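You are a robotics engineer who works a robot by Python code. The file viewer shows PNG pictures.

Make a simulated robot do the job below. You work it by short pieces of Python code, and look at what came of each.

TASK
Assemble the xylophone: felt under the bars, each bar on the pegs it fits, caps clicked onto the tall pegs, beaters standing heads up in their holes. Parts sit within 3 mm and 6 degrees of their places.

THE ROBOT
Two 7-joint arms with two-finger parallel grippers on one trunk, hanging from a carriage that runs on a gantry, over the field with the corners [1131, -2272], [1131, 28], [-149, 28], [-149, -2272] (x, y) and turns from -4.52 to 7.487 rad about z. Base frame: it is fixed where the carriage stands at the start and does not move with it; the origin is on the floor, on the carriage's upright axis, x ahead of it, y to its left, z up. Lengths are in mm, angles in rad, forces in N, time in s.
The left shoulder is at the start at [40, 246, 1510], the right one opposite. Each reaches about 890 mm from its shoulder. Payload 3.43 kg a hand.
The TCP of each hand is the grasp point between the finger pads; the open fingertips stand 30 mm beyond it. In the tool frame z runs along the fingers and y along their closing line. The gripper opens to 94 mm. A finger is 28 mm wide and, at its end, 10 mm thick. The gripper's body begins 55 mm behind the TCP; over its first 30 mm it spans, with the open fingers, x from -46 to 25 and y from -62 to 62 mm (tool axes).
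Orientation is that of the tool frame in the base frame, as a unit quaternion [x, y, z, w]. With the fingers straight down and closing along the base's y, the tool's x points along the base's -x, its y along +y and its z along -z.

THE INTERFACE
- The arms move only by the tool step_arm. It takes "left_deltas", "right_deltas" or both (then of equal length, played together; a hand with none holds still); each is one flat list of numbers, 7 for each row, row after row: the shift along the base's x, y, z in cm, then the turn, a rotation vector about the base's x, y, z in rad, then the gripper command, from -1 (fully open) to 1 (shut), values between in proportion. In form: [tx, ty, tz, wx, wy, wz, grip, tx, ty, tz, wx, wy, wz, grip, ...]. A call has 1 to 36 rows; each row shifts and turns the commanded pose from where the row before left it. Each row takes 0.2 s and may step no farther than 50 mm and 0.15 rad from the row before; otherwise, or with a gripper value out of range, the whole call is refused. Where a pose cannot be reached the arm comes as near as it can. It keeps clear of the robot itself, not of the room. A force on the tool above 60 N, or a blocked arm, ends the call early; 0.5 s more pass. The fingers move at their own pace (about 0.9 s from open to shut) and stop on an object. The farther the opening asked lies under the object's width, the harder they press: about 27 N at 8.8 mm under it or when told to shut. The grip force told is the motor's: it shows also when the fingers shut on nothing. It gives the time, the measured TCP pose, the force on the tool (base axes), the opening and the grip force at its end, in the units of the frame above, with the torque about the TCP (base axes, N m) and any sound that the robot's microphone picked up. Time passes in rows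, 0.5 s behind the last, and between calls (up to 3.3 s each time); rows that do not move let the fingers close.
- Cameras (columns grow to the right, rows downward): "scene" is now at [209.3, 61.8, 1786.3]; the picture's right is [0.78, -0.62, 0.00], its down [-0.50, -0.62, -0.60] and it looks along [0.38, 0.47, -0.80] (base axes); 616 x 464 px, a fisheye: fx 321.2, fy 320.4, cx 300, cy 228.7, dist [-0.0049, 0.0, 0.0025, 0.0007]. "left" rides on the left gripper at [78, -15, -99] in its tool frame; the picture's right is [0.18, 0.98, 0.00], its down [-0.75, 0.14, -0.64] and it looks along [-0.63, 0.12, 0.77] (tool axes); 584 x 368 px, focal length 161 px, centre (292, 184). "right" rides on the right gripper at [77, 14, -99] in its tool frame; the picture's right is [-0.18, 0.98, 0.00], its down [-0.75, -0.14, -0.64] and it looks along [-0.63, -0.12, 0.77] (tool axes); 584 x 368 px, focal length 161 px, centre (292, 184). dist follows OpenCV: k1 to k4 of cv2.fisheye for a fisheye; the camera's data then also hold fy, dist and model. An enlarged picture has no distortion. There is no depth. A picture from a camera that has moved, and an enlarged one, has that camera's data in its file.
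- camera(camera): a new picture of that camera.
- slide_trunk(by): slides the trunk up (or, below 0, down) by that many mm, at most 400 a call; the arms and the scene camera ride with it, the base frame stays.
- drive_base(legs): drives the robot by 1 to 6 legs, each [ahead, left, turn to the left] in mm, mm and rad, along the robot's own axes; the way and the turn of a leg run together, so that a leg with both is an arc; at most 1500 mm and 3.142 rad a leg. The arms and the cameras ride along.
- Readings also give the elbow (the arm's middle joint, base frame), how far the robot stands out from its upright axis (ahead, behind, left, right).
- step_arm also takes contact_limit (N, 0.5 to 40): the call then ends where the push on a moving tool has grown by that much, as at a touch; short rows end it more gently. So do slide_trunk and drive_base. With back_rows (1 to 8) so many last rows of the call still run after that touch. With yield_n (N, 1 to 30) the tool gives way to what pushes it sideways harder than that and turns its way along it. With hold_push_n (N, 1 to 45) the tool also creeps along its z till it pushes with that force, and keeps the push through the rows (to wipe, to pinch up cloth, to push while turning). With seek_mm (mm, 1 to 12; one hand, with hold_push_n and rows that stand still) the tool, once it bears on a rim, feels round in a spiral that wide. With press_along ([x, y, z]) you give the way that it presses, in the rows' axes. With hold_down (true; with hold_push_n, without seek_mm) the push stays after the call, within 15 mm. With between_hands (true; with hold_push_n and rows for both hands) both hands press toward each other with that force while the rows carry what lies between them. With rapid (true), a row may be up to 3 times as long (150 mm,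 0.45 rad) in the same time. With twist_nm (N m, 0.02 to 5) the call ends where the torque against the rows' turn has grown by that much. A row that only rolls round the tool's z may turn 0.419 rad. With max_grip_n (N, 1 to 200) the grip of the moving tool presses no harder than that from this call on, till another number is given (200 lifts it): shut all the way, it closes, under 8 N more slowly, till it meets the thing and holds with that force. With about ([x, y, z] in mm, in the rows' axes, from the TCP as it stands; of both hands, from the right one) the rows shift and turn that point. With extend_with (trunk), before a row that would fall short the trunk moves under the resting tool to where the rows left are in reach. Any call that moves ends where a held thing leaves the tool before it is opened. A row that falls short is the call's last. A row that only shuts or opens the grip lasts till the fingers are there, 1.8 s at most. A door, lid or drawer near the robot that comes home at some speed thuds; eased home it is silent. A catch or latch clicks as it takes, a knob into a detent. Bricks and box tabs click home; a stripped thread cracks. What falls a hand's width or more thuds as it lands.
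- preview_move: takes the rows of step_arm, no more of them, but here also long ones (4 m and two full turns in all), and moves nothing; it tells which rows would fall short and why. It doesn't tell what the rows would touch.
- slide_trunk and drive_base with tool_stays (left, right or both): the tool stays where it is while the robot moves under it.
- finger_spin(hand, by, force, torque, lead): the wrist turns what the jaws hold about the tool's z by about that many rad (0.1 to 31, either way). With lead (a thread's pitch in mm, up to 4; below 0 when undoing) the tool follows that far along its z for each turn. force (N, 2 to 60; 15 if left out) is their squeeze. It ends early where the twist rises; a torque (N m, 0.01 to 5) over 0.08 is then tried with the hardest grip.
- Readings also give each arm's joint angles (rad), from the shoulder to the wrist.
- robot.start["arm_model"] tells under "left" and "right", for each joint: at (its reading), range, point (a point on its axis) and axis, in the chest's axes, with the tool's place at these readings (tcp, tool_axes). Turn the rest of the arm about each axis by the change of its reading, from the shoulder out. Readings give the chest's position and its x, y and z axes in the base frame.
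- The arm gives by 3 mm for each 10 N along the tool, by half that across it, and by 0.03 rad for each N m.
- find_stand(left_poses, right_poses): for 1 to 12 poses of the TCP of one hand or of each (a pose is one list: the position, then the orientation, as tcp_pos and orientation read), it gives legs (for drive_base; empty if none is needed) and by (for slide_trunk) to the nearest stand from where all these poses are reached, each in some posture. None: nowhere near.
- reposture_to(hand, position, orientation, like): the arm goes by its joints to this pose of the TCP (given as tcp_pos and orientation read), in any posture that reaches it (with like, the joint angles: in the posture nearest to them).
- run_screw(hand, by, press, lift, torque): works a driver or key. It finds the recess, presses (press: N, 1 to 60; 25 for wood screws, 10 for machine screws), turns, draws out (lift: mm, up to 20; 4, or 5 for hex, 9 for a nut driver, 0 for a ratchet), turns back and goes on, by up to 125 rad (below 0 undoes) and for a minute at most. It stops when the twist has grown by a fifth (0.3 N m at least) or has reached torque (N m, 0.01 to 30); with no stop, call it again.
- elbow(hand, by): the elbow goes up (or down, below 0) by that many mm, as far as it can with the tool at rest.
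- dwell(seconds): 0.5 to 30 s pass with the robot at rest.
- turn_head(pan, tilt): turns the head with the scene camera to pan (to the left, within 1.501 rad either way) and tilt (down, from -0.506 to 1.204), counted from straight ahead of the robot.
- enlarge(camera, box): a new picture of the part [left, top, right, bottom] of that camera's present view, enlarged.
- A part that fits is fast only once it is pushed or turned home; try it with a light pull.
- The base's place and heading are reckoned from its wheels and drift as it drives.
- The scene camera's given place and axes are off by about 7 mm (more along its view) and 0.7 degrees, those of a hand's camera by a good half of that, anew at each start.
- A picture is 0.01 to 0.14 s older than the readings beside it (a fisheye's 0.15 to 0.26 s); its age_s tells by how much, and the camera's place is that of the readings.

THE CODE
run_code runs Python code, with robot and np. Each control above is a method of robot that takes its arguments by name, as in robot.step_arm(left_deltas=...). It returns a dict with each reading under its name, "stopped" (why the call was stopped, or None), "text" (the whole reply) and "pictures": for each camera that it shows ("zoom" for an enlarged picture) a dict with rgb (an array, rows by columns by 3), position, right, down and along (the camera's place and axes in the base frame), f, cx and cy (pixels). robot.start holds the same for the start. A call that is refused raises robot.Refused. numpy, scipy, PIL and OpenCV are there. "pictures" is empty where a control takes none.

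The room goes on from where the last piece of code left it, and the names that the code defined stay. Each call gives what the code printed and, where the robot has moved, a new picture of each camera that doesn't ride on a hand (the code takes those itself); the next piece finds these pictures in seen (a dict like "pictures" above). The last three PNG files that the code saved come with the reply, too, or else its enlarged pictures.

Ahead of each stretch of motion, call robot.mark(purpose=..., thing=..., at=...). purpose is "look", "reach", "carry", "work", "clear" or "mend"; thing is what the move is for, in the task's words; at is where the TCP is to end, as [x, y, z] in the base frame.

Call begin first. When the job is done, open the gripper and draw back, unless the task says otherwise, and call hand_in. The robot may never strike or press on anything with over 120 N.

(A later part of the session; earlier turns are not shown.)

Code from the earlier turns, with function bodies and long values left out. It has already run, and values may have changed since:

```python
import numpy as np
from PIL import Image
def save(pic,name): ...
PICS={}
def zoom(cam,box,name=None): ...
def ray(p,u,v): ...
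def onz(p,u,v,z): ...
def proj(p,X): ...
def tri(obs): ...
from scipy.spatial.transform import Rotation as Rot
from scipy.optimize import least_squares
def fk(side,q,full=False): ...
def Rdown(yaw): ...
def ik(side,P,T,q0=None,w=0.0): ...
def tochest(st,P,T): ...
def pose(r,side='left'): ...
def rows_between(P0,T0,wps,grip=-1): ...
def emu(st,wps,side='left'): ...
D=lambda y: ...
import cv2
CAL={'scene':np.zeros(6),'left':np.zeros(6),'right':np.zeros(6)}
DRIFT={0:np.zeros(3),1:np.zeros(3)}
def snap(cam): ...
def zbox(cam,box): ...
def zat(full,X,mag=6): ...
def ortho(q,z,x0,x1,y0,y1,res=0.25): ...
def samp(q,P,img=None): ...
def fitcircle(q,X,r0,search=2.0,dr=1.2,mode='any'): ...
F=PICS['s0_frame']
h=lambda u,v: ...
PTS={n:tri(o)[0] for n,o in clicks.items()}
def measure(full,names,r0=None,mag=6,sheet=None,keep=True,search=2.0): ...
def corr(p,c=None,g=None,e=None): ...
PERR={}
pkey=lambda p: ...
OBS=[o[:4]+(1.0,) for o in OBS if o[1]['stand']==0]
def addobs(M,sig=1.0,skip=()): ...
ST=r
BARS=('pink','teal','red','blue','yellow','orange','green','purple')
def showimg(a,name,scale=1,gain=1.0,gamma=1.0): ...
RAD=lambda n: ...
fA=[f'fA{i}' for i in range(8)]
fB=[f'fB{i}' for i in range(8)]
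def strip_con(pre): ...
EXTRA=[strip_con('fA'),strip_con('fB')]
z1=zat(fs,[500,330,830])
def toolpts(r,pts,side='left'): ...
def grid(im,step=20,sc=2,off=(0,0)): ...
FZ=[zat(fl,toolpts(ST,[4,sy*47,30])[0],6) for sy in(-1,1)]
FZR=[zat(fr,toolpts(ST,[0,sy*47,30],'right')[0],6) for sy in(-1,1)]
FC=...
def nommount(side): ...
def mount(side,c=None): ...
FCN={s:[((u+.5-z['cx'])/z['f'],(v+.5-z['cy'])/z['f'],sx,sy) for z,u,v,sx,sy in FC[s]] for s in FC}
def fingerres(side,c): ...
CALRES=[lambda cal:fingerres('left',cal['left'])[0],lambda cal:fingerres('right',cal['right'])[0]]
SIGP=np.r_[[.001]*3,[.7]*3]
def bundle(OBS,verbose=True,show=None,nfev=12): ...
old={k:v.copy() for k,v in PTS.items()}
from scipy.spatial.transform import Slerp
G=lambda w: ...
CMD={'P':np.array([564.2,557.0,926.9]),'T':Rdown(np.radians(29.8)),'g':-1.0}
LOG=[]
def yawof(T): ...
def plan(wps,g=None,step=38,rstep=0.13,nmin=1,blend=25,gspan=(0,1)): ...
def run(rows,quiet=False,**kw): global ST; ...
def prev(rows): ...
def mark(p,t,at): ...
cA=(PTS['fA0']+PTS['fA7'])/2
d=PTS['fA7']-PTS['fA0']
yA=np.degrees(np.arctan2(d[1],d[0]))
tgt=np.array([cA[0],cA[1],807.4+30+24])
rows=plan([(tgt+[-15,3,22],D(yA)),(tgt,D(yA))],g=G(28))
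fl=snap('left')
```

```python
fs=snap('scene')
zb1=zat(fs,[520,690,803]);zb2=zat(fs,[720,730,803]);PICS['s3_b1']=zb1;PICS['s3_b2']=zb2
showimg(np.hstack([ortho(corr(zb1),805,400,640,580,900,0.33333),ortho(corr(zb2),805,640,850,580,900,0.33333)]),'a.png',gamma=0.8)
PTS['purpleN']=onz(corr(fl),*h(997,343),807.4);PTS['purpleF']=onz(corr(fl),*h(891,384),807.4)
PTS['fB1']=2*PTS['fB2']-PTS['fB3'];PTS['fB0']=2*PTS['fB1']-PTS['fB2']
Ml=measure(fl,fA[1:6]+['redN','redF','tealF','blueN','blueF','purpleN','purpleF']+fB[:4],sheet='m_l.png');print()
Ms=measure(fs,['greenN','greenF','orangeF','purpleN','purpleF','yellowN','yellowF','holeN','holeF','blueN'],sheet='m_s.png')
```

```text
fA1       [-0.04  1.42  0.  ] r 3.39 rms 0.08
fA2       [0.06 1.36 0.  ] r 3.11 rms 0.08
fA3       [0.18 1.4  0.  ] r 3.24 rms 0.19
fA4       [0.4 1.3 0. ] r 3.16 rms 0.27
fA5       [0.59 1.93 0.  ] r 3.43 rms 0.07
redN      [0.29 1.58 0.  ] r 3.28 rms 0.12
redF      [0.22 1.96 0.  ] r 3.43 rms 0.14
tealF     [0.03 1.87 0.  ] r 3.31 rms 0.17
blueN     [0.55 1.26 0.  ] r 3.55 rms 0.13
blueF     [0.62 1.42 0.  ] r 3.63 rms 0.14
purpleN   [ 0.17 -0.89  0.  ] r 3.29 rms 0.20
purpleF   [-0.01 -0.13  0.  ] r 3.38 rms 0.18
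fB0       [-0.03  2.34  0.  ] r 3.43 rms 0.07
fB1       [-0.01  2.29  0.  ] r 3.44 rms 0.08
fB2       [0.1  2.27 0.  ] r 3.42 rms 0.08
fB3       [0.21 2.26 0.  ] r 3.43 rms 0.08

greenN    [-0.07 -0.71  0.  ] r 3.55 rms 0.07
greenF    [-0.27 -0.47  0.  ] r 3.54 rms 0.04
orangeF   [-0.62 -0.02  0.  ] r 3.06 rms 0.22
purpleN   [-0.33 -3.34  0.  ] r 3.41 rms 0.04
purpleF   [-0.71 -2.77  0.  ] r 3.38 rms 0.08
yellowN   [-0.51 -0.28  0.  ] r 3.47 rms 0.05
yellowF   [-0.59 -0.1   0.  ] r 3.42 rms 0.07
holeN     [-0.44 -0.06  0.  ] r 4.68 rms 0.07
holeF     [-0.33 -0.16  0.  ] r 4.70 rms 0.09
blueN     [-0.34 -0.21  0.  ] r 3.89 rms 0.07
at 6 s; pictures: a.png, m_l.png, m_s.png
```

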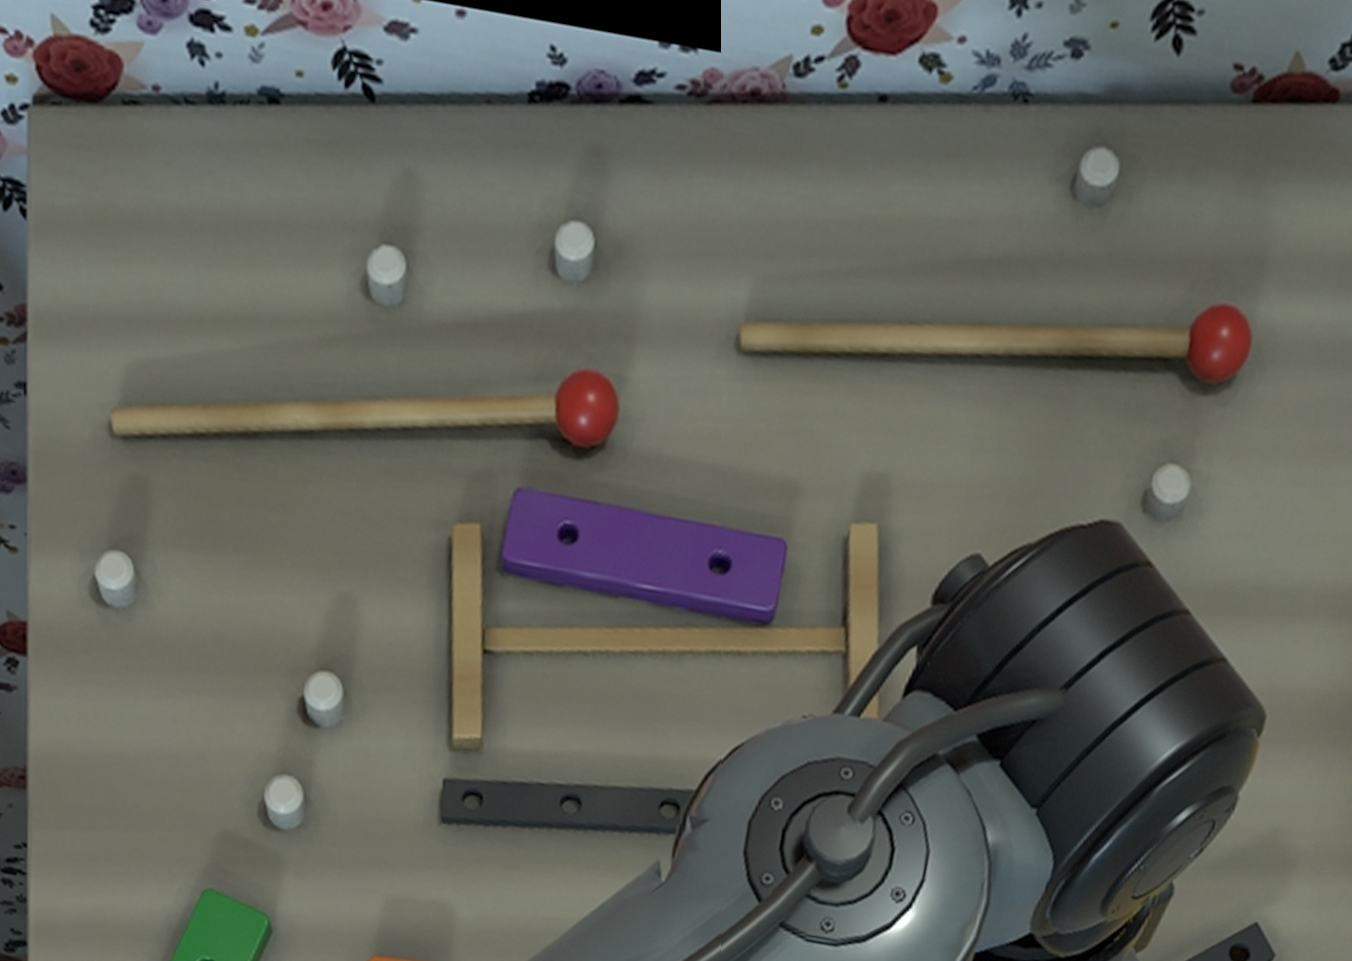

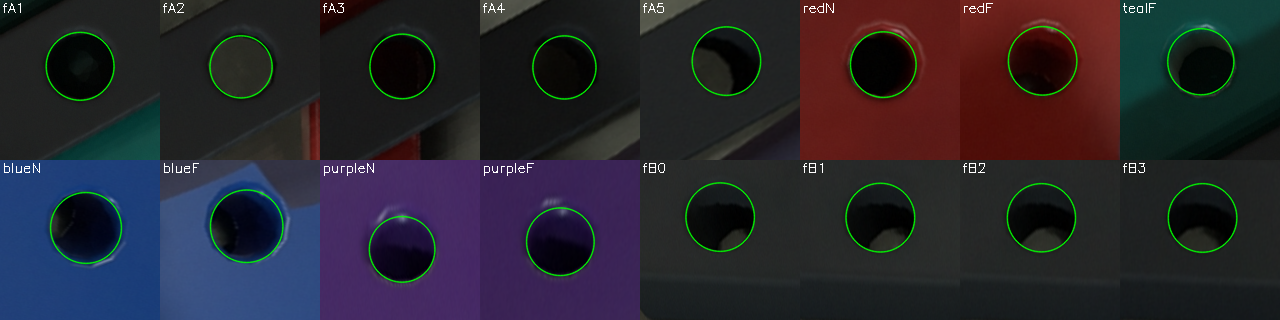

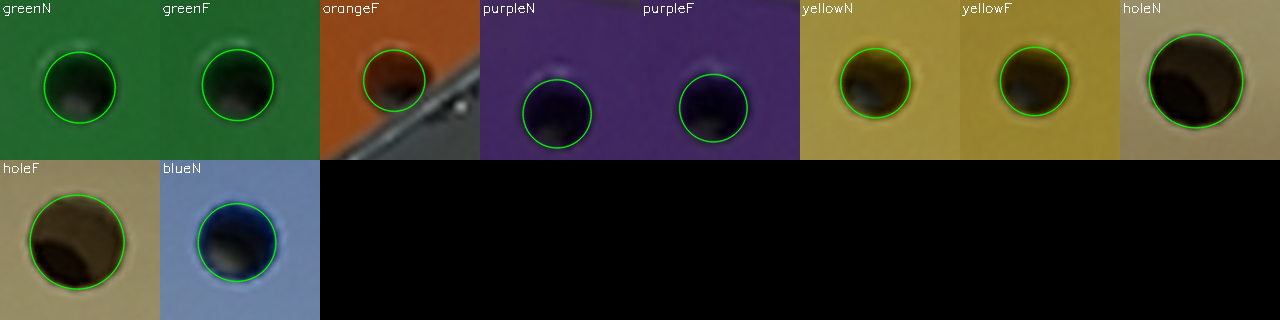

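```python
addobs(Ml,sig=1.5,skip=('fA4',));addobs(Ms,skip=('orangeF',))
bundle(OBS,show=('fA0','fA7','fB0','fB7','red','hole','purple'))
def toolpose(p):
    "tool pose in the measured world, from a hand picture's (fitted) camera pose"
    q=corr(p);pm,Rm=mount(p['cam']);T=np.c_[q['right'],q['down'],q['along']]@Rm.T
    return q['position']-T@pm,T
P,T=toolpose(fl);print(P,P-CMD['P'],np.degrees(Rot.from_matrix(T@CMD['T'].T).as_rotvec()))
for n in fA:print(n,T.T@(PTS[n]-P))
```

```text
scene [ 209.3   61.8 1786.3] 14 rms 0.20 [ 0.05 -0.01 -0.01] [-0.04 -0.34  0.11]
right [ 455.2   45.1 1162.2] 7 rms 1.64 [-0.01  0.    0.03] [ 0.15  0.28 -0.  ]
left [ 298.   383.5 1124.6] 4 rms 0.51 [ 0.03 -0.02 -0.  ] [-0.31 -0.7   0.02]
scene [ 587.5  182.7 1786.3] 16 rms 0.29 [-0.01  0.   -0.01] [ 0.05  0.11 -0.1 ]
left [ 503.6  504.4 1124.6] 13 rms 0.20 [-0.01 -0.01  0.01] [0.03 0.38 0.22]
right [ 809.6  291.2 1161. ] 5 rms 0.16 [ 0.03  0.01 -0.01] [-0.   -0.53 -0.49]
scene [ 587.9  182.8 1686.1] 28 rms 0.21 [-0.04 -0.01  0.01] [-0.09  0.39  0.14]
left [ 505.3  504.5 1025. ] 13 rms 0.22 [-0.03  0.02 -0.02] [ 0.65  0.51 -0.53]
right [ 808.5  291.  1062.5] 11 rms 0.18 [-0.02 -0.01  0.01] [0.28 0.64 0.53]
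left [650.5 473.7 960.9] 15 rms 0.35 [ 0.02  0.   -0.  ] [-0.68 -0.75  0.13]
scene [ 587.8  182.8 1686. ] 9 rms 0.22 [0.01 0.01 0.01] [ 0.09 -0.15 -0.15]
scene [ 0.57 -0.62  0.98] [0.3  0.5  0.96] sd [0.15 0.15 0.11] [2.57 2.42 1.76]
left [-0.18 -0.02 -0.73] [-3.34  4.9   6.26] sd [0.12 0.11 0.09] [0.36 0.48 1.  ]
right [ 0.14 -0.18  0.36] [-3.38 -0.21  1.12] sd [0.14 0.13 0.09] [0.42 0.5  1.  ]
{0: array([ 0.16,  0.71, -0.04])}
fA0 [609.38 467.77 812.24] [0.63 0.56 1.13]
fA7 [811.31 579.36 813.  ] [0.78 0.76 1.17]
fB0 [557.83 635.11 803.61] [0.74 0.82 1.18]
fB7 [788.28 624.42 803.94] [0.81 0.92 1.28]
holeF [702.51 351.39 828.47] [0.7  0.54 1.14]
holeN [701.17 319.64 828.5 ] [0.72 0.56 1.15]
purpleF [640.04 711.52 807.76] [0.8  1.07 1.13]
purpleN [589.83 721.27 807.73] [0.85 1.1  1.13]
redF [685.67 557.54 807.76] [0.68 0.64 1.13]
redN [687.01 484.86 807.7 ] [0.65 0.56 1.13]
[711.18 523.13 861.16] [ 0.84 -0.04 -0.24] [-0.15  0.3   0.15]
fA0 [115.58   1.    49.61]
fA1 [82.62  0.94 49.3 ]
fA2 [49.68  0.86 49.  ]
fA3 [16.72  0.8  48.7 ]
fA4 [-16.25   0.74  48.38]
fA5 [-49.21   0.68  48.08]
fA6 [-82.17   0.61  47.77]
fA7 [-115.12    0.55   47.47]
at 6 s; pictures: none, as the robot has not moved
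```

```python
def rel(dP=(0,0,0),dw=(0,0,0)):return (CMD['P']+np.array(dP,float),Rot.from_rotvec(np.radians(dw)).as_matrix()@CMD['T'])
def griprows(g,n=1):return [[0,0,0,0,0,0,g]]*n
dP=T@[0.2,0.75,0]+[0,0,-22.8]
w=rel(dP,(0.15,-0.3,-0.1));mark('reach','felt strip',w[0])
r=run(plan([w],step=8),contact_limit=3)
if not r['stopped']:
    r=run(griprows(1))
fl=snap('left')
showimg(np.hstack([zat(fl,toolpts(ST,[0,0,28])[0],4)['rgb'],zat(fl,toolpts(ST,[50,0,28])[0],3)['rgb']]),'l.png',gamma=0.6)
```

```text
STOPPED: stopped in row 5 (left hand): the force on the tool changed by as much as was asked; the commanded pose now lies on the row's line, as far along as the tool got
t 8.3 rows 5 tcp [710.2 523.2 838.3] -cmd [0. 0. 0.] rot [0. 0. 0.] F [-0.1  0.4 -0.2] M [-0.01  0.   -0.02] w 28.3 gf 0.0 cz 1408.1 ["left joints allow a turn about the tool's z of: [5.411, -3.142]", "stopped in row 5 (left hand): the force on the tool changed by as much as was asked; the commanded pose now lies on the row's line, as far along as the tool got"]
   q [ 0.17  0.02  0.11  1.35  0.03 -1.51 -0.16] elbow [421.6, 307.4, 1076.8]
at 8 s; pictures: scene, l.png
```

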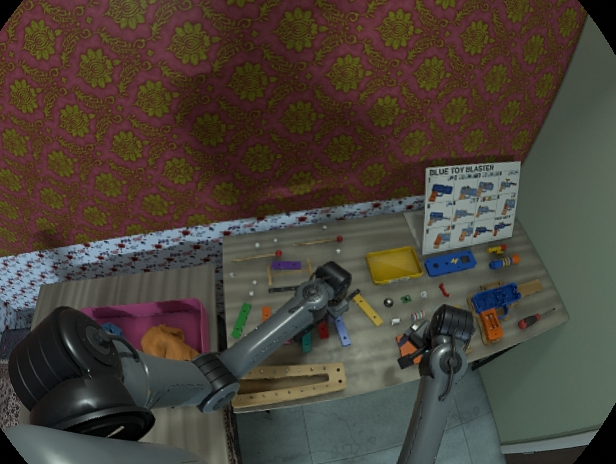

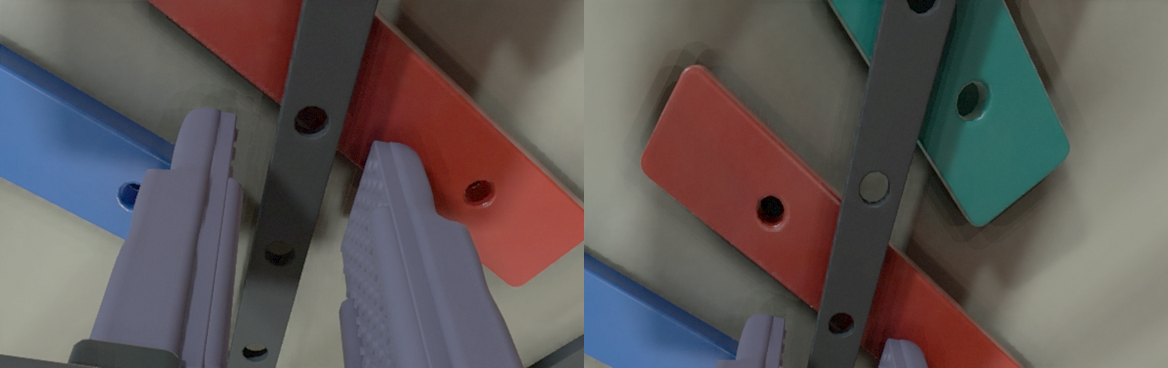

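```python
q0=corr(F);q2=corr(z1)
tmp={}
# peg tops again, from the pixels used before
for k in 'TS':
    for i in range(8):
        X=old[f'p{k}{i}'];tmp[f'p{k}{i}']=X
dd=PTS['holeF']-old['holeF'];a0=np.arctan2(*(old['holeF']-old['holeN'])[[1,0]]);a1=np.arctan2(*(PTS['holeF']-PTS['holeN'])[[1,0]]);print(dd,np.degrees(a1-a0))
Rz=Rot.from_euler('z',a1-a0).as_matrix()
FR=dict(x=550,y=345,a=-2.3,z=828.3,hT=23.,hS=17.,s0=72.9,ds=3.62,pitch=33.)
def fpeg(k,i,top=True,FR_=None):
    f=FR_ or FR;l=np.array([(i-3.5)*f['pitch'],(1 if k=='T' else -1)*(f['s0']-f['ds']*i)/2]);a=np.radians(f['a'])
    return np.array([f['x']+l[0]*np.cos(a)-l[1]*np.sin(a),f['y']+l[0]*np.sin(a)+l[1]*np.cos(a),f['z']+(f['h'+k] if top else 0)])
W={n:Rz@(X-old['holeF'])+PTS['holeF'] for n,X in tmp.items()}
ff=least_squares(lambda x:np.concatenate([(fpeg(n[1],int(n[2]),FR_={**FR,'x':x[0],'y':x[1],'a':x[2]})-X)[:2] for n,X in W.items()]),[550,345,-2]);print(ff.x,ff.fun.std())
FR.update(x=ff.x[0],y=ff.x[1],a=ff.x[2])
mark('reach','felt strip',CMD['P']+[0,0,.7])
r=run([[0,0,0.07,0,0,0,CMD['g']]]+griprows(1))
cT=(fpeg('T',0)+fpeg('T',7))/2;d=fpeg('T',7)-fpeg('T',0);yT=np.degrees(np.arctan2(d[1],d[0]));print(cT,yT)
dT=Rot.from_euler('z',np.radians(yT-28.9)).as_matrix()
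tgt=cT+[3,24,30+18]
rows=plan([(CMD['P']+[0,0,40],None),(tgt+[35,40,3],dT@CMD['T']),(tgt,None)],step=35);print(prev(rows))
if 9<r['left_gripper_width']<15:
    mark('carry','felt strip',tgt);r=run(rows)
    fl=snap('left');print('cam',fl['position']-(CMD['P']+CMD['T']@nommount('left')[0]))
    showimg(fl['rgb'],'l.png',2,gamma=0.7)
```

```text
[3.87 0.21 0.26] -0.32193292814344815
[549.92 342.04  -2.32] 0.18762460058249797
t 9.2 rows 2 tcp [710.2 522.9 839.6] -cmd [ 0.  -0.3  0.6] rot [0. 0. 0.] F [-0.2  0.3  0.1] M [ 0.    0.   -0.01] w 11.8 gf 27.2 cz 1408.1 ["left joints allow a turn about the tool's z of: [5.411, -3.142]"]
   q [ 0.17  0.02  0.11  1.35  0.03 -1.51 -0.16] elbow [421.6, 307.4, 1076.8]
[551.14 372.13 851.3 ] -5.456586830075913
every row is in reach
t 11.7 rows 10 tcp [553.6 395.6 900.1] -cmd [-0.54 -0.53  0.8 ] rot [-0.01 -0.06  0.01] F [-0.4  0.3 -0.6] M [0.   0.   0.01] w 11.8 gf 26.6 cz 1408.1 ["left joints allow a turn about the tool's z of: [1.047, -4.363]"]
   q [-0.43 -0.1   0.16  2.1  -0.25 -1.66 -0.55] elbow [263.9, 176.6, 1092.2]
cam [ 0.37 -0.06  0.47]
at 12 s; pictures: scene, l.png
```

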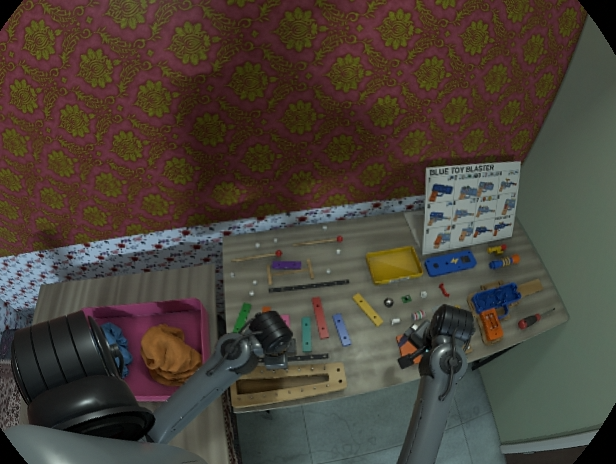

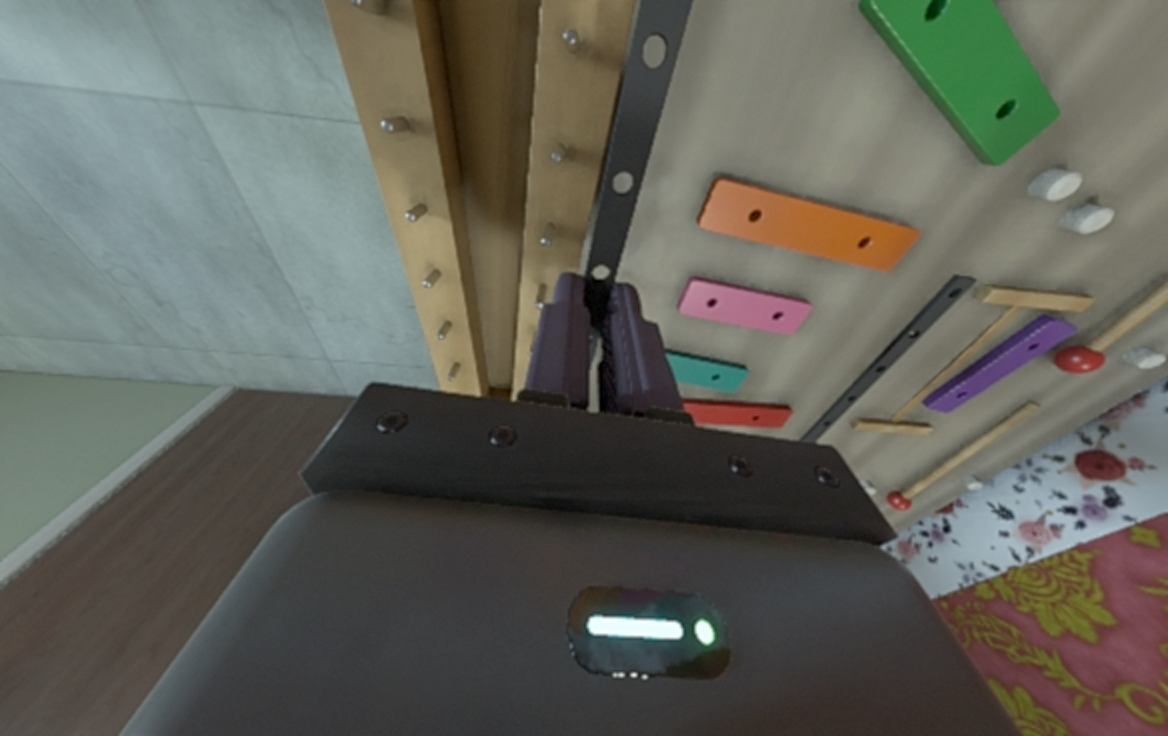

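```python
for k in 'TS':
    for i in range(8):PTS[f'p{k}{i}']=fpeg(k,i)
def measure(full,names,r0=None,mag=6,sheet=None,search=2.0,mode='any',dr=1.2,half=8,gamma=0.7,quiet=False):
    out={};tiles=[]
    for n in names:
        X=PTS[n];rr=r0 or RAD(n)
        u,v=proj(corr(full),X)[0];H,W=full['rgb'].shape[:2]
        if not(3<u<W-3 and 3<v<H-3):continue
        z=zat(full,X,mag) if mag else full
        q=corr(z);f=fitcircle(q,X,rr,search=search,mode=mode,dr=dr)
        if f is None:continue
        c,rad,rms=f;uv=proj(q,c)[0];k=80/half
        t=cv2.resize(ortho(q,X[2],X[0]-half,X[0]+half,X[1]-half,X[1]+half,1/k),(160,160));t=np.clip(255*(t/255.)**gamma,0,255).astype(np.uint8)
        cv2.circle(t,(int((c[0]-X[0]+half)*k*16),int((X[1]+half-c[1])*k*16)),int(rad*k*16),(0,255,0),1,cv2.LINE_AA,4)
        cv2.putText(t,n,(2,12),0,0.45,(255,255,255));tiles.append(t)
        out[n]=(z,uv,c,rad,rms)
        if not quiet:print(f'{n:9s}',c-X,f'r {rad:.2f} rms {rms:.2f}')
    if sheet and tiles:
        while len(tiles)%8:tiles.append(0*tiles[0])
        Image.fromarray(np.vstack([np.hstack(tiles[i:i+8]) for i in range(0,len(tiles),8)])).save(sheet)
    return out
Mp=measure(fl,[f'pT{i}' for i in range(1,5)]+[f'pS{i}' for i in range(2,8)],r0=1.5,dr=0.5,half=5,sheet='m_p.png');print()
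Ml=measure(fl,['orangeN','orangeF','pinkN','pinkF','greenF','tealF','redF','purpleN','purpleF']+fB[:3],sheet='m_l.png')
showimg(np.vstack([np.hstack([Mp['pT1'][0]['rgb'],Mp['pT2'][0]['rgb']]),np.hstack([Mp['pS2'][0]['rgb'],Mp['pS4'][0]['rgb']])]),'a.png',gamma=0.8)
```

```text
pT1       [ 1.18 -0.39  0.  ] r 1.41 rms 0.09
pT2       [ 0.9  -0.26  0.  ] r 1.51 rms 0.12
pT3       [ 0.64 -0.28  0.  ] r 1.45 rms 0.22
pT4       [ 0.03 -0.06  0.  ] r 1.43 rms 0.15
pS2       [0.91 1.07 0.  ] r 1.50 rms 0.07
pS3       [0.41 1.07 0.  ] r 1.55 rms 0.17
pS4       [-0.18  1.06  0.  ] r 1.55 rms 0.15
pS5       [-0.7  1.1  0. ] r 1.58 rms 0.10
pS6       [-1.29  1.09  0.  ] r 1.62 rms 0.09
pS7       [1.65 0.3  0.  ] r 1.47 rms 0.22

orangeN   [ 0.37 -0.13  0.  ] r 3.47 rms 0.10
orangeF   [ 0.3  -0.31  0.  ] r 3.36 rms 0.13
pinkN     [ 0.36 -0.06  0.  ] r 3.52 rms 0.12
pinkF     [ 0.2  -0.03  0.  ] r 3.43 rms 0.11
greenF    [ 0.48 -0.67  0.  ] r 3.43 rms 0.21
tealF     [0.09 0.01 0.  ] r 3.43 rms 0.13
redF      [0.09 0.18 0.  ] r 3.32 rms 0.14
purpleN   [-0.06 -0.16  0.  ] r 3.37 rms 0.15
purpleF   [-0.09 -0.06  0.  ] r 3.37 rms 0.12
fB0       [ 0.07 -0.07  0.  ] r 3.44 rms 0.06
fB1       [0.04 0.05 0.  ] r 3.45 rms 0.05
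fB2       [0.04 0.09 0.  ] r 3.43 rms 0.07
at 12 s; pictures: m_p.png, m_l.png, a.png
```

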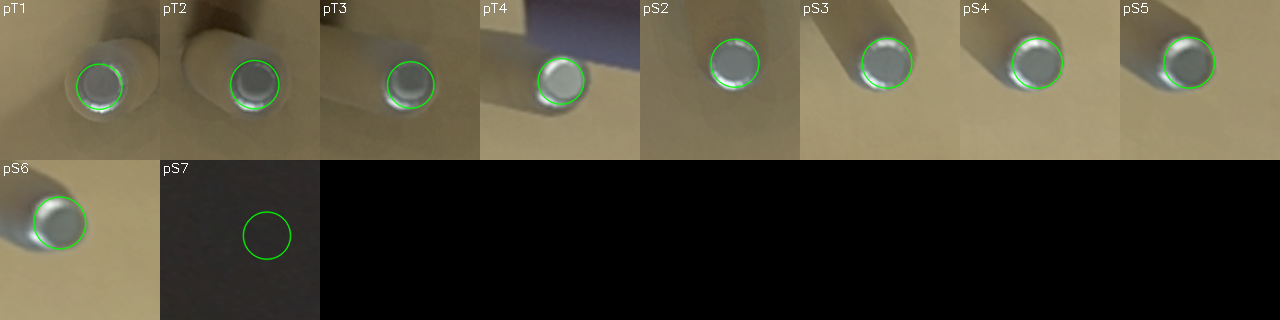

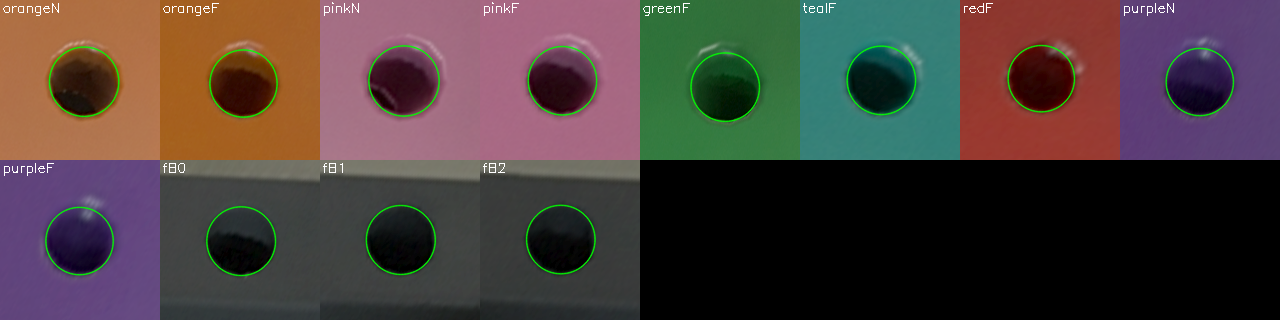

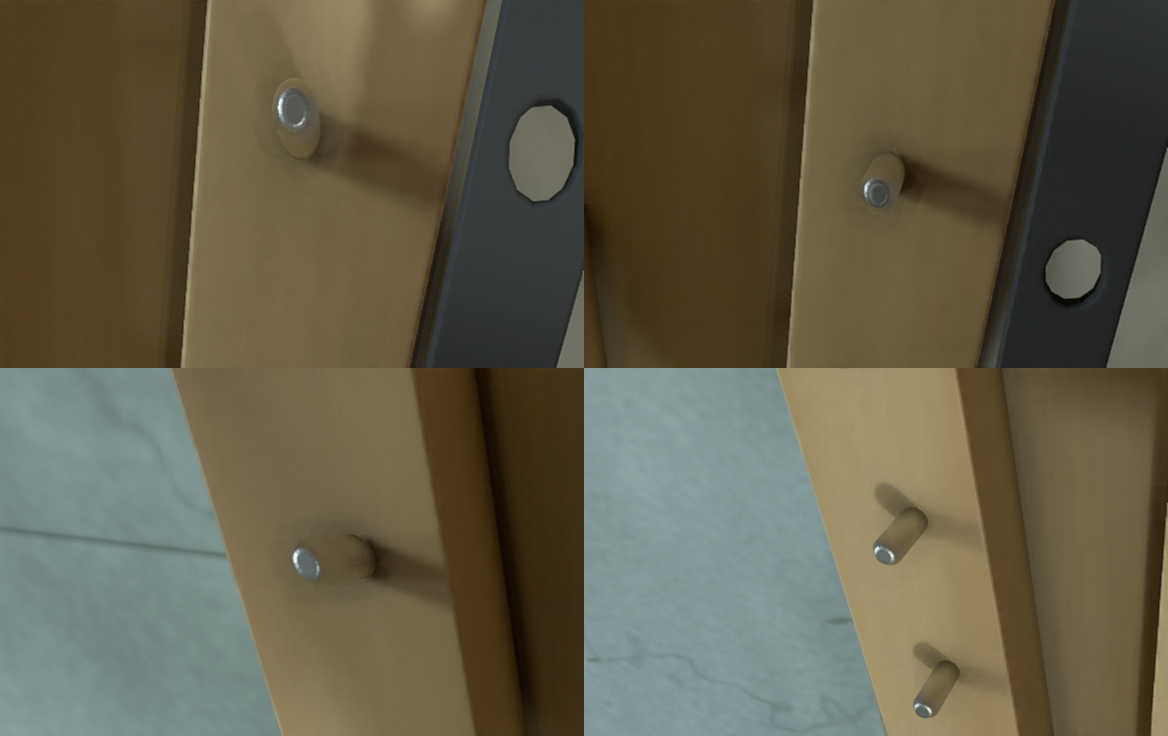

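```python
addobs(Mp,sig=1.2,skip=('pS7',));addobs(Ml,sig=1.5)
fs=snap('scene')
Ms=measure(fs,[f'pS{i}' for i in range(2,8)]+['pT6','pT7'],r0=1.6,dr=0.6,half=5,mode='bright',sheet='m_p.png',search=1.5);print()
Ms2=measure(fs,['holeN','holeF','redN','redF','blueN','blueF','yellowN','yellowF','tealF','purpleN','purpleF']+fB,quiet=True,sheet='m_s.png')
addobs(Ms2,skip=fB);addobs({k:Ms2[k] for k in fB},sig=2.5);addobs(Ms,sig=2.5)
def framefit(d):
    ns=[n for n in d if n[0]=='p' and n[1] in'TS'];P=np.array([d[n] for n in ns])
    l=np.array([[(int(n[2])-3.5)*33.,(1 if n[1]=='T' else -1)*(FR['s0']-FR['ds']*int(n[2]))/2] for n in ns])
    a=l-l.mean(0);b=P[:,:2]-P[:,:2].mean(0);th=np.arctan2((a[:,0]*b[:,1]-a[:,1]*b[:,0]).sum(),(a*b).sum());R2=np.array([[np.cos(th),-np.sin(th)],[np.sin(th),np.cos(th)]])
    c=P[:,:2].mean(0)-R2@l.mean(0);isT=np.array([n[1]=='T' for n in ns]);zT=P[isT,2].mean();zS=P[~isT,2].mean()
    return np.r_[(P[:,:2]-l@R2.T-c).ravel()/0.05,(P[:,2]-np.where(isT,zT,zS))/0.1],c,np.degrees(th),zT,zS
EXTRA=[strip_con('fA'),strip_con('fB'),lambda d:framefit(d)[0]]
bundle(OBS,show=('fB0','fB7','red','hole','pT2','pS3'))
def updframe():
    _,c,a,zT,zS=framefit({n:PTS[n] for n in {o[0] for o in OBS}});z=(PTS['holeN'][2]+PTS['holeF'][2])/2
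    FR.update(x=c[0],y=c[1],a=a,z=z,hT=zT-z,hS=zS-z);print({k:round(float(v),2) for k,v in FR.items()})
    for k in 'TS':
        for i in range(8):PTS[f'p{k}{i}']=fpeg(k,i)
updframe()
for b in BARS:d=PTS[b+'F']-PTS[b+'N'];print(b,round(np.linalg.norm(d[:2]),2),round(np.degrees(np.arctan2(d[1],d[0])),1),end='; ')
P,T=toolpose(fl);print('\n',P,P-CMD['P'],np.degrees(Rot.from_matrix(T@CMD['T'].T).as_rotvec()))
for i in range(8):PTS[f'h{i}']=P+T@[-(i-3.5)*33.05,0,26]
Mh=measure(fl,['h1','h2','h3'],sheet='m_h.png');Mhs=measure(fs,['h5','h6','h7'],sheet='m_s.png')
```

```text
pS2       [ 2.23 -1.24  0.  ] r 1.82 rms 0.17
pS3       [ 1.28 -0.76  0.  ] r 1.51 rms 0.19
pS4       [ 1.  -0.5  0. ] r 1.34 rms 0.19
pS5       [ 0.69 -0.31  0.  ] r 1.24 rms 0.09
pS6       [ 0.52 -0.38  0.  ] r 1.17 rms 0.04
pS7       [ 0.23 -0.28  0.  ] r 1.12 rms 0.06
pT6       [ 0.63 -0.27  0.  ] r 1.17 rms 0.05
pT7       [ 0.45 -0.2   0.  ] r 1.14 rms 0.05

scene [ 209.3   61.8 1786.3] 14 rms 0.20 [ 0.04 -0.01 -0.01] [-0.01 -0.32  0.12]
right [ 455.2   45.1 1162.2] 7 rms 1.65 [-0.01  0.    0.02] [ 0.13  0.26 -0.  ]
left [ 298.   383.5 1124.6] 4 rms 0.50 [ 0.03 -0.01 -0.  ] [-0.27 -0.66 -0.01]
scene [ 587.5  182.7 1786.3] 16 rms 0.27 [-0.01  0.01 -0.01] [ 0.08  0.1  -0.09]
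left [ 503.6  504.4 1124.6] 13 rms 0.20 [-0.02  0.    0.  ] [0.04 0.47 0.42]
right [ 809.6  291.2 1161. ] 5 rms 0.17 [ 0.03  0.01 -0.01] [-0.03 -0.48 -0.44]
scene [ 587.9  182.8 1686.1] 28 rms 0.21 [-0.04 -0.01  0.01] [-0.08  0.36  0.19]
left [ 505.3  504.5 1025. ] 13 rms 0.34 [-0.05  0.03 -0.03] [ 0.67  0.42 -0.4 ]
right [ 808.5  291.  1062.5] 11 rms 0.16 [-0.02 -0.01  0.01] [0.23 0.69 0.57]
left [650.5 473.7 960.9] 15 rms 0.37 [ 0.02  0.02 -0.01] [-0.69 -0.79  0.3 ]
scene [ 587.8  182.8 1686. ] 36 rms 0.42 [0.01 0.   0.02] [ 0.03 -0.12 -0.21]
left [474.8 388.8 997.9] 21 rms 0.33 [ 0.04 -0.04  0.02] [-0.11 -0.03 -0.5 ]
scene [ 0.61 -0.68  0.98] [1.13 1.16 0.51] sd [0.12 0.13 0.1 ] [2.16 2.08 1.39]
left [-0.1  -0.01 -0.73] [-3.35  5.11  6.18] sd [0.08 0.09 0.08] [0.31 0.42 0.93]
right [ 0.16 -0.16  0.35] [-3.43 -0.16  1.3 ] sd [0.13 0.12 0.08] [0.4  0.48 0.99]
{0: array([ 0.37,  0.46, -0.03])}
fB0 [557.61 635.27 803.49] [0.65 0.66 1.02]
fB7 [788.32 624.43 803.79] [0.74 0.79 1.14]
holeF [702.64 351.32 828.32] [0.65 0.46 1.  ]
holeN [701.29 319.57 828.38] [0.67 0.46 1.01]
pS3 [532.88 311.17 843.01] [0.65 0.5  0.95]
pT2 [502.36 376.24 850.2 ] [0.61 0.53 0.96]
redF [685.66 557.61 807.55] [0.63 0.54 1.01]
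redN [687.03 484.89 807.5 ] [0.61 0.48 1.01]
{'x': 550.55, 'y': 341.52, 'a': -2.21, 'z': 828.35, 'hT': 21.85, 'hS': 14.66, 's0': 72.9, 'ds': 3.62, 'pitch': 33.0}
pink 47.52 83.8; teal 58.5 82.0; red 72.73 91.1; blue 54.69 96.4; yellow 65.65 115.4; orange 69.08 83.7; green 61.96 65.4; purple 51.21 -11.0; 
 [554.11 395.96 900.08] [-0.02 -0.17  0.78] [ 0.01  0.04 -0.  ]
h1        [ 0.24 -0.4   0.  ] r 3.06 rms 0.09
h2        [-0.66 -0.34  0.  ] r 3.02 rms 0.11
h3        [-1.58 -0.27  0.  ] r 2.69 rms 0.22
h5        [ 0.75 -0.55  0.  ] r 2.94 rms 0.12
h6        [ 0.42 -0.55  0.  ] r 2.93 rms 0.14
h7        [ 0.24 -0.7   0.  ] r 2.93 rms 0.14
at 12 s; pictures: m_p.png, m_h.png, m_s.png
```

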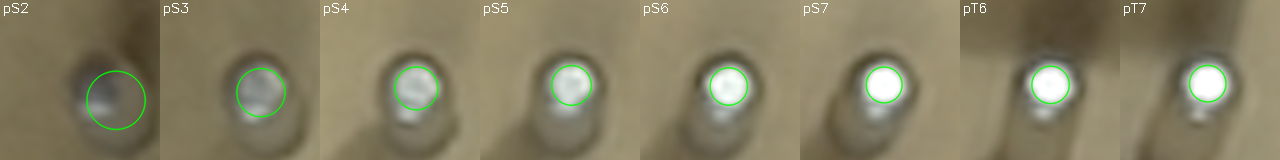

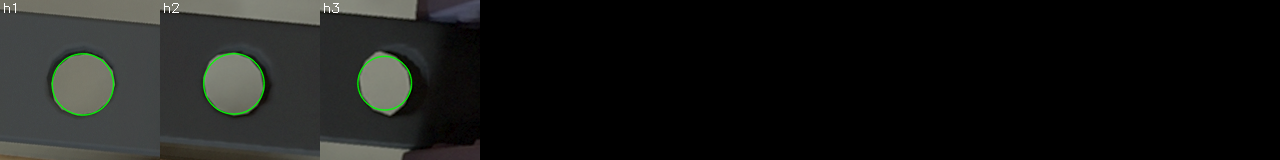

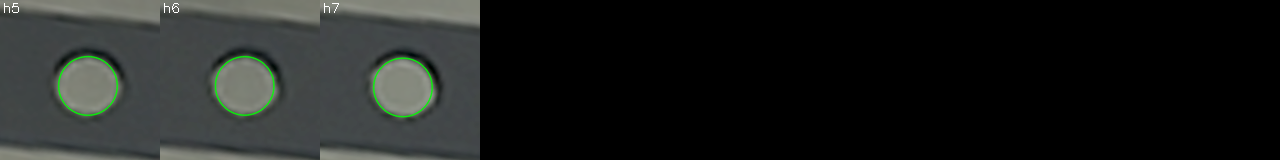

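```python
OBS=[o for o in OBS if not(o[1]['cam']=='scene' and o[0] in('pS2','pS3','pS4'))]
bundle(OBS,verbose=False);updframe()
def fitstrip(Ms_,c0,yaw0,wts=None):
    def pt(x,i):return x[:3]+(i-3.5)*33.05*np.array([np.cos(x[3]),np.sin(x[3]),x[4]])
    def f(x):
        out=[]
        for M in Ms_:
            for n,(z,uv,c,rad,rms) in M.items():
                q=corr(z);X=pt(x,int(n[-1]));out+=list((proj(q,X)[0]-uv)*np.linalg.norm(X-q['position'])/q['f'])
        return np.r_[out,x[4]*10]
    r=least_squares(f,np.r_[c0,np.radians(yaw0),0]);print('res',r.fun)
    return r.x
P,T=toolpose(fl)
x=fitstrip([Mh,Mhs],P+T@[0,0,28.5],yT);print(x[:3],np.degrees(x[3:]),'in tool',T.T@(x[:3]-P))
xh=fitstrip([Mh],P+T@[0,0,28.5],yT);print(xh[:3],np.degrees(xh[3:]),'in tool',T.T@(xh[:3]-P))
cT=(fpeg('T',0)+fpeg('T',7))/2;d=fpeg('T',7)-fpeg('T',0);yT=np.degrees(np.arctan2(d[1],d[0]));print(cT,yT,yawof(T))
```

```text
{'x': 550.51, 'y': 341.51, 'a': -2.22, 'z': 828.37, 'hT': 21.9, 'hS': 14.72, 's0': 72.9, 'ds': 3.62, 'pitch': 33.0}
res [-0.17  0.57 -0.03  0.31  0.03  0.28 -0.73  0.23 -0.5   0.13 -0.46 -0.11  0.11]
[554.47 396.12 870.72] [-5.38  0.62] in tool [-0.17  0.13 29.4 ]
res [ 0.   -0.01 -0.    0.02  0.   -0.01  0.02]
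[554.21 396.05 870.51] [-5.41  0.13] in tool [ 0.08  0.04 29.61]
[551.68 371.6  850.27] -5.358171504384783 -5.403440191283833
at 12 s; pictures: none, as the robot has not moved
```

```python
held=T.T@(np.array([554.3,396.07,870.6])-P)
w=rel([cT[0]-554.3,cT[1]-396.07,-15.6],(0,0,0.04))
mark('carry','felt strip',w[0]);r=run(plan([(w[0]+[0,0,6],w[1]),w],step=12,blend=6))
fl=snap('left')
Mp=measure(fl,[f'pS{i}' for i in range(2,7)],r0=1.5,dr=0.5,half=5,search=1.5,sheet='m_p.png');print()
Ml=measure(fl,['orangeN','orangeF','pinkN','pinkF','greenF','tealF']+fB[:2],quiet=True)
def locate(full,Ms_,verbose=True):
    "fit this view's pose error to known points"
    ob=[(PTS[n],z,uv) for M in Ms_ for n,(z,uv,c,rad,rms) in M.items()]
    def f(e):
        out=[]
        for X,z,uv in ob:
            q=corr(z,e=e);d=np.linalg.norm(X-q['position']);out+=list((proj(q,X)[0]-uv)*d/q['f']/0.15)
        return np.r_[out,e/SIGP]
    r=least_squares(f,np.zeros(6),loss='soft_l1',f_scale=1.5,x_scale=SIGP);PERR[pkey(full)]=r.x
    if verbose:print('pose err',np.degrees(r.x[:3]),r.x[3:],'rms mm',round(float(np.sqrt(np.mean(r.fun[:-6]**2))*.15),3),'max',round(float(np.abs(r.fun[:-6]).max()*.15),2))
    return toolpose(full) if full['cam']!='scene' else None
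P,T=locate(fl,[Mp,Ml]);print(P,P-CMD['P'],yawof(T),'strip-target',P+T@held-cT)
showimg(np.hstack([zat(fl,fpeg('T',i))['rgb'][:,150:440] for i in(1,2,3)]),'a.png',1.5,gamma=0.7)
```

```text
t 13.0 rows 5 tcp [550.1 371.4 883.9] -cmd [-1.42 -0.27  0.2 ] rot [ 0.01  0.17 -0.26] F [-0.5  1.1 -0.2] M [0.   0.03 0.01] w 11.8 gf 27.2 cz 1408.1 ["left joints allow a turn about the tool's z of: [1.745, -4.363]"]
   q [-0.48 -0.05  0.07  2.09 -0.24 -1.59 -0.46] elbow [243.8, 183.5, 1093.9]
pS2       [-1.58  0.37  0.  ] r 1.54 rms 0.08
pS3       [-1.65  0.32  0.  ] r 1.60 rms 0.18
pS4       [-1.88  0.23  0.  ] r 1.57 rms 0.14
pS5       [-1.97  0.15  0.  ] r 1.48 rms 0.09
pS6       [-1.13 -1.62  0.  ] r 1.52 rms 0.18

pose err [0.06 0.03 0.01] [-0.21  1.69  0.39] rms mm 0.388 max 1.84
[552.   371.13 883.87] [ 0.48 -0.53  0.17] -5.40040252391517 strip-target [ 0.43 -0.38  4.09]
at 13 s; pictures: scene, m_p.png, a.png
```

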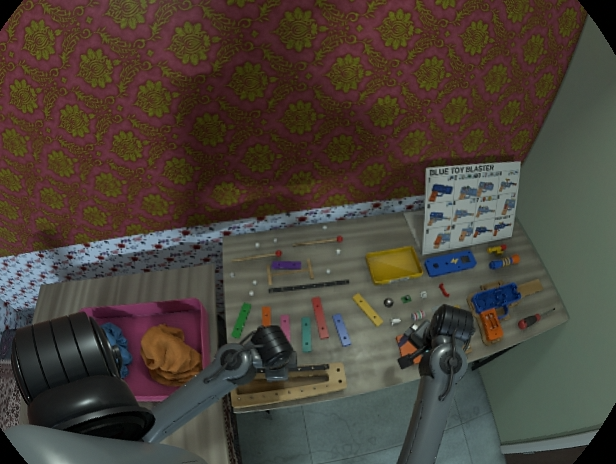

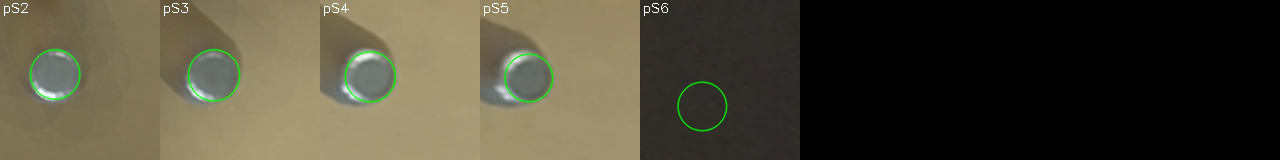

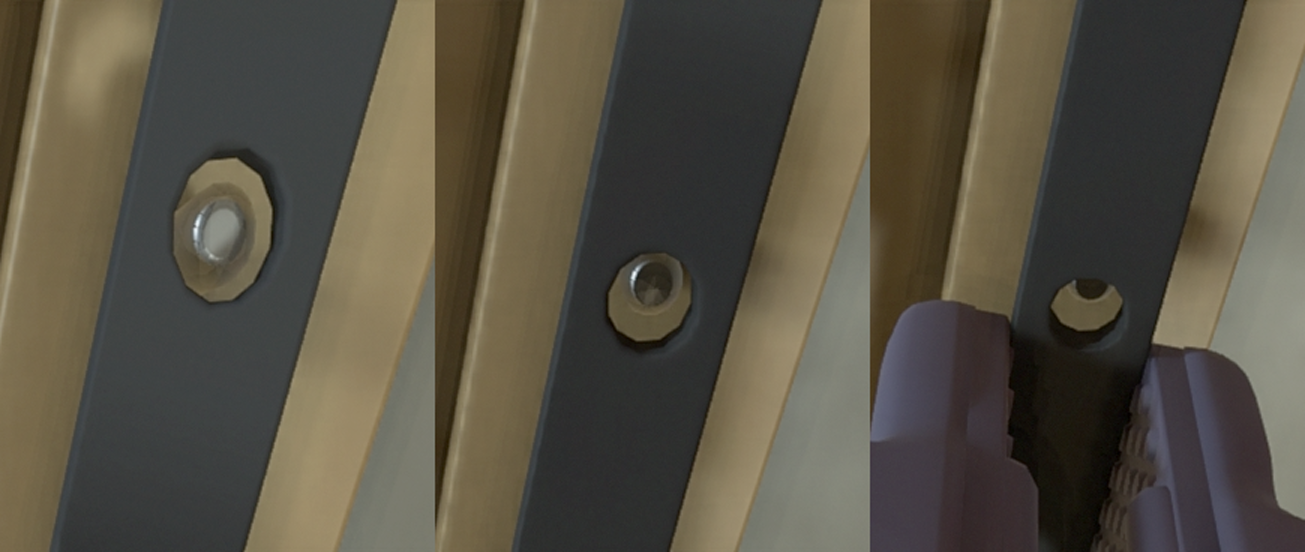

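```python
P0=CMD['P'].copy()
w1=rel([-0.4,0.4,-1.2]);w2=rel([-0.4,0.4,-24.0])
mark('carry','felt strip',w2[0]);r=run(plan([w1,w2],step=5,blend=0.5),contact_limit=4)
print('went',CMD['P']-P0)
fl=snap('left')
showimg(np.hstack([zat(fl,fpeg('T',i)-[0,0,10])['rgb'][:,150:440] for i in(1,2,3)]),'a.png',1.5,gamma=0.7)
```

```text
t 14.7 rows 7 tcp [549.9 372.9 860.4] -cmd [-1.22  0.83  0.7 ] rot [-0.01 -0.06 -0.15] F [-0.8 -0.9  0.7] M [-0.02 -0.01  0.02] w 11.8 gf 26.6 cz 1408.1 ["left joints allow a turn about the tool's z of: [3.491, -4.712]"]
   q [-0.48 -0.02  0.06  2.02 -0.24 -1.53 -0.44] elbow [241.1, 190.4, 1095.6]
went [ -0.4   0.4 -24. ]
at 15 s; pictures: scene, a.png
```

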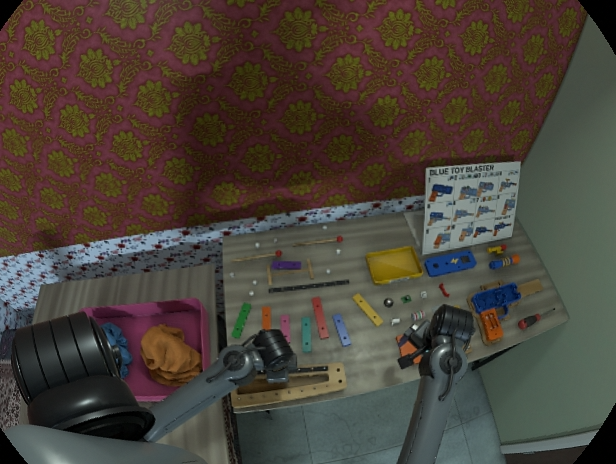

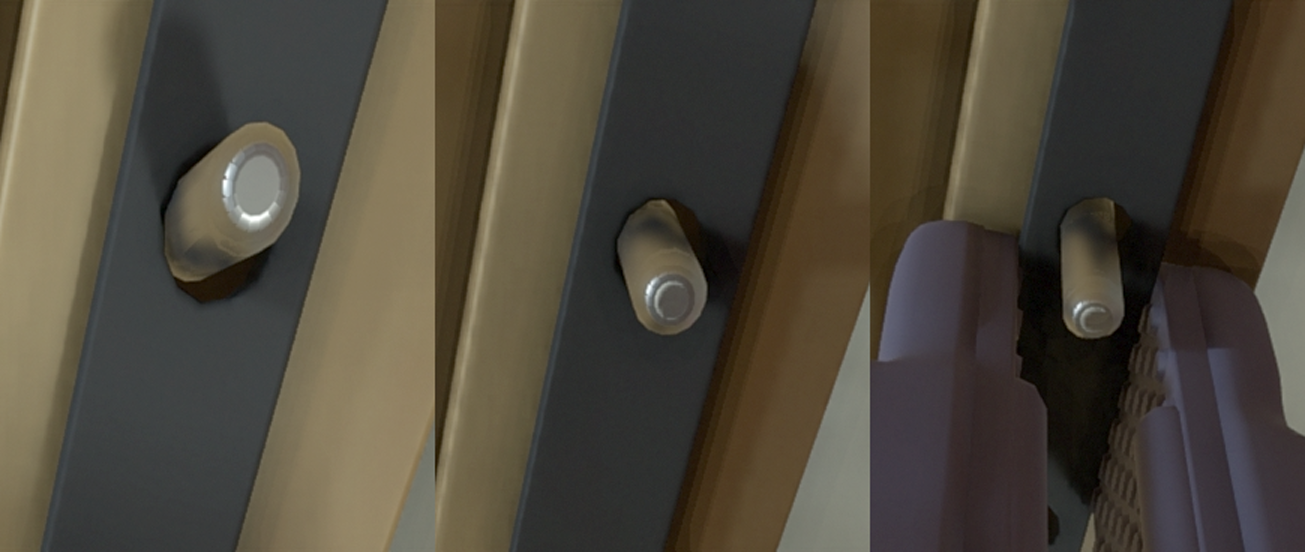

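```python
cB=(PTS['fB0']+PTS['fB7'])/2;d=PTS['fB7']-PTS['fB0'];yB=np.degrees(np.arctan2(d[1],d[0]));print(cB,yB)
gB=cB-7*d/np.linalg.norm(d)
tgt=np.array([gB[0],gB[1],798.6+30.5+22])
mark('clear','felt strip',CMD['P']+[0,0,45])
r=run(griprows(G(22)))
rows=plan([(CMD['P']+[0,0,48],None),(tgt+[-10,-25,40],D(yB)),(tgt,None)],step=42);print(prev(rows))
mark('reach','second felt strip',tgt);r=run(rows)
fl=snap('left');showimg(fl['rgb'],'l.png',2,gamma=0.7)
Ml=measure(fl,fB[1:6]+['purpleN','purpleF','redF','redN','tealF','tealN','pinkF','blueF'],sheet='m_l.png')
fs=snap('scene');z=zat(fs,[560,345,830],5);showimg(z['rgb'],'s.png',1.5)
```

```text
[672.97 629.84 803.67] -2.686407798935165
t 15.5 rows 1 tcp [549.9 372.9 860.4] -cmd [-1.22  0.83  0.7 ] rot [-0.01 -0.06 -0.15] F [0.7 0.8 0.5] M [ 0.01  0.02 -0.02] w 21.6 gf 0.1 cz 1408.1 ["left joints allow a turn about the tool's z of: [3.491, -4.712]"]
   q [-0.48 -0.02  0.06  2.02 -0.24 -1.53 -0.44] elbow [241.1, 190.4, 1095.6]
every row is in reach
t 18.2 rows 11 tcp [664.6 629.7 850.6] -cmd [-1.38 -0.47 -0.5 ] rot [-0.   -0.   -0.18] F [-0.5 -0.2  0.8] M [ 0.   -0.01 -0.02] w 21.6 gf 0.0 cz 1408.1 ["left joints allow a turn about the tool's z of: [4.014, -6.283]"]
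   q [ 0.28  0.12  0.35  1.21 -0.22 -1.51 -0.72] elbow [425.0, 363.0, 1095.9]
fB1       [-0.5  -0.11  0.  ] r 3.40 rms 0.09
fB2       [-0.62 -0.15  0.  ] r 3.36 rms 0.10
fB3       [-0.8  -0.09  0.  ] r 3.33 rms 0.18
fB4       [-0.86 -0.    0.  ] r 3.36 rms 0.22
fB5       [-0.88  0.74  0.  ] r 2.97 rms 0.29
purpleN   [-0.47 -0.23  0.  ] r 3.37 rms 0.14
purpleF   [-0.6  -0.29  0.  ] r 3.41 rms 0.11
redF      [-0.76  0.22  0.  ] r 3.43 rms 0.07
redN      [-0.71  0.42  0.  ] r 3.38 rms 0.08
tealF     [-0.55  0.4   0.  ] r 3.51 rms 0.08
tealN     [-0.43  0.64  0.  ] r 3.55 rms 0.13
blueF     [-0.99  0.79  0.  ] r 3.40 rms 0.08
at 18 s; pictures: scene, l.png, m_l.png, s.png
```

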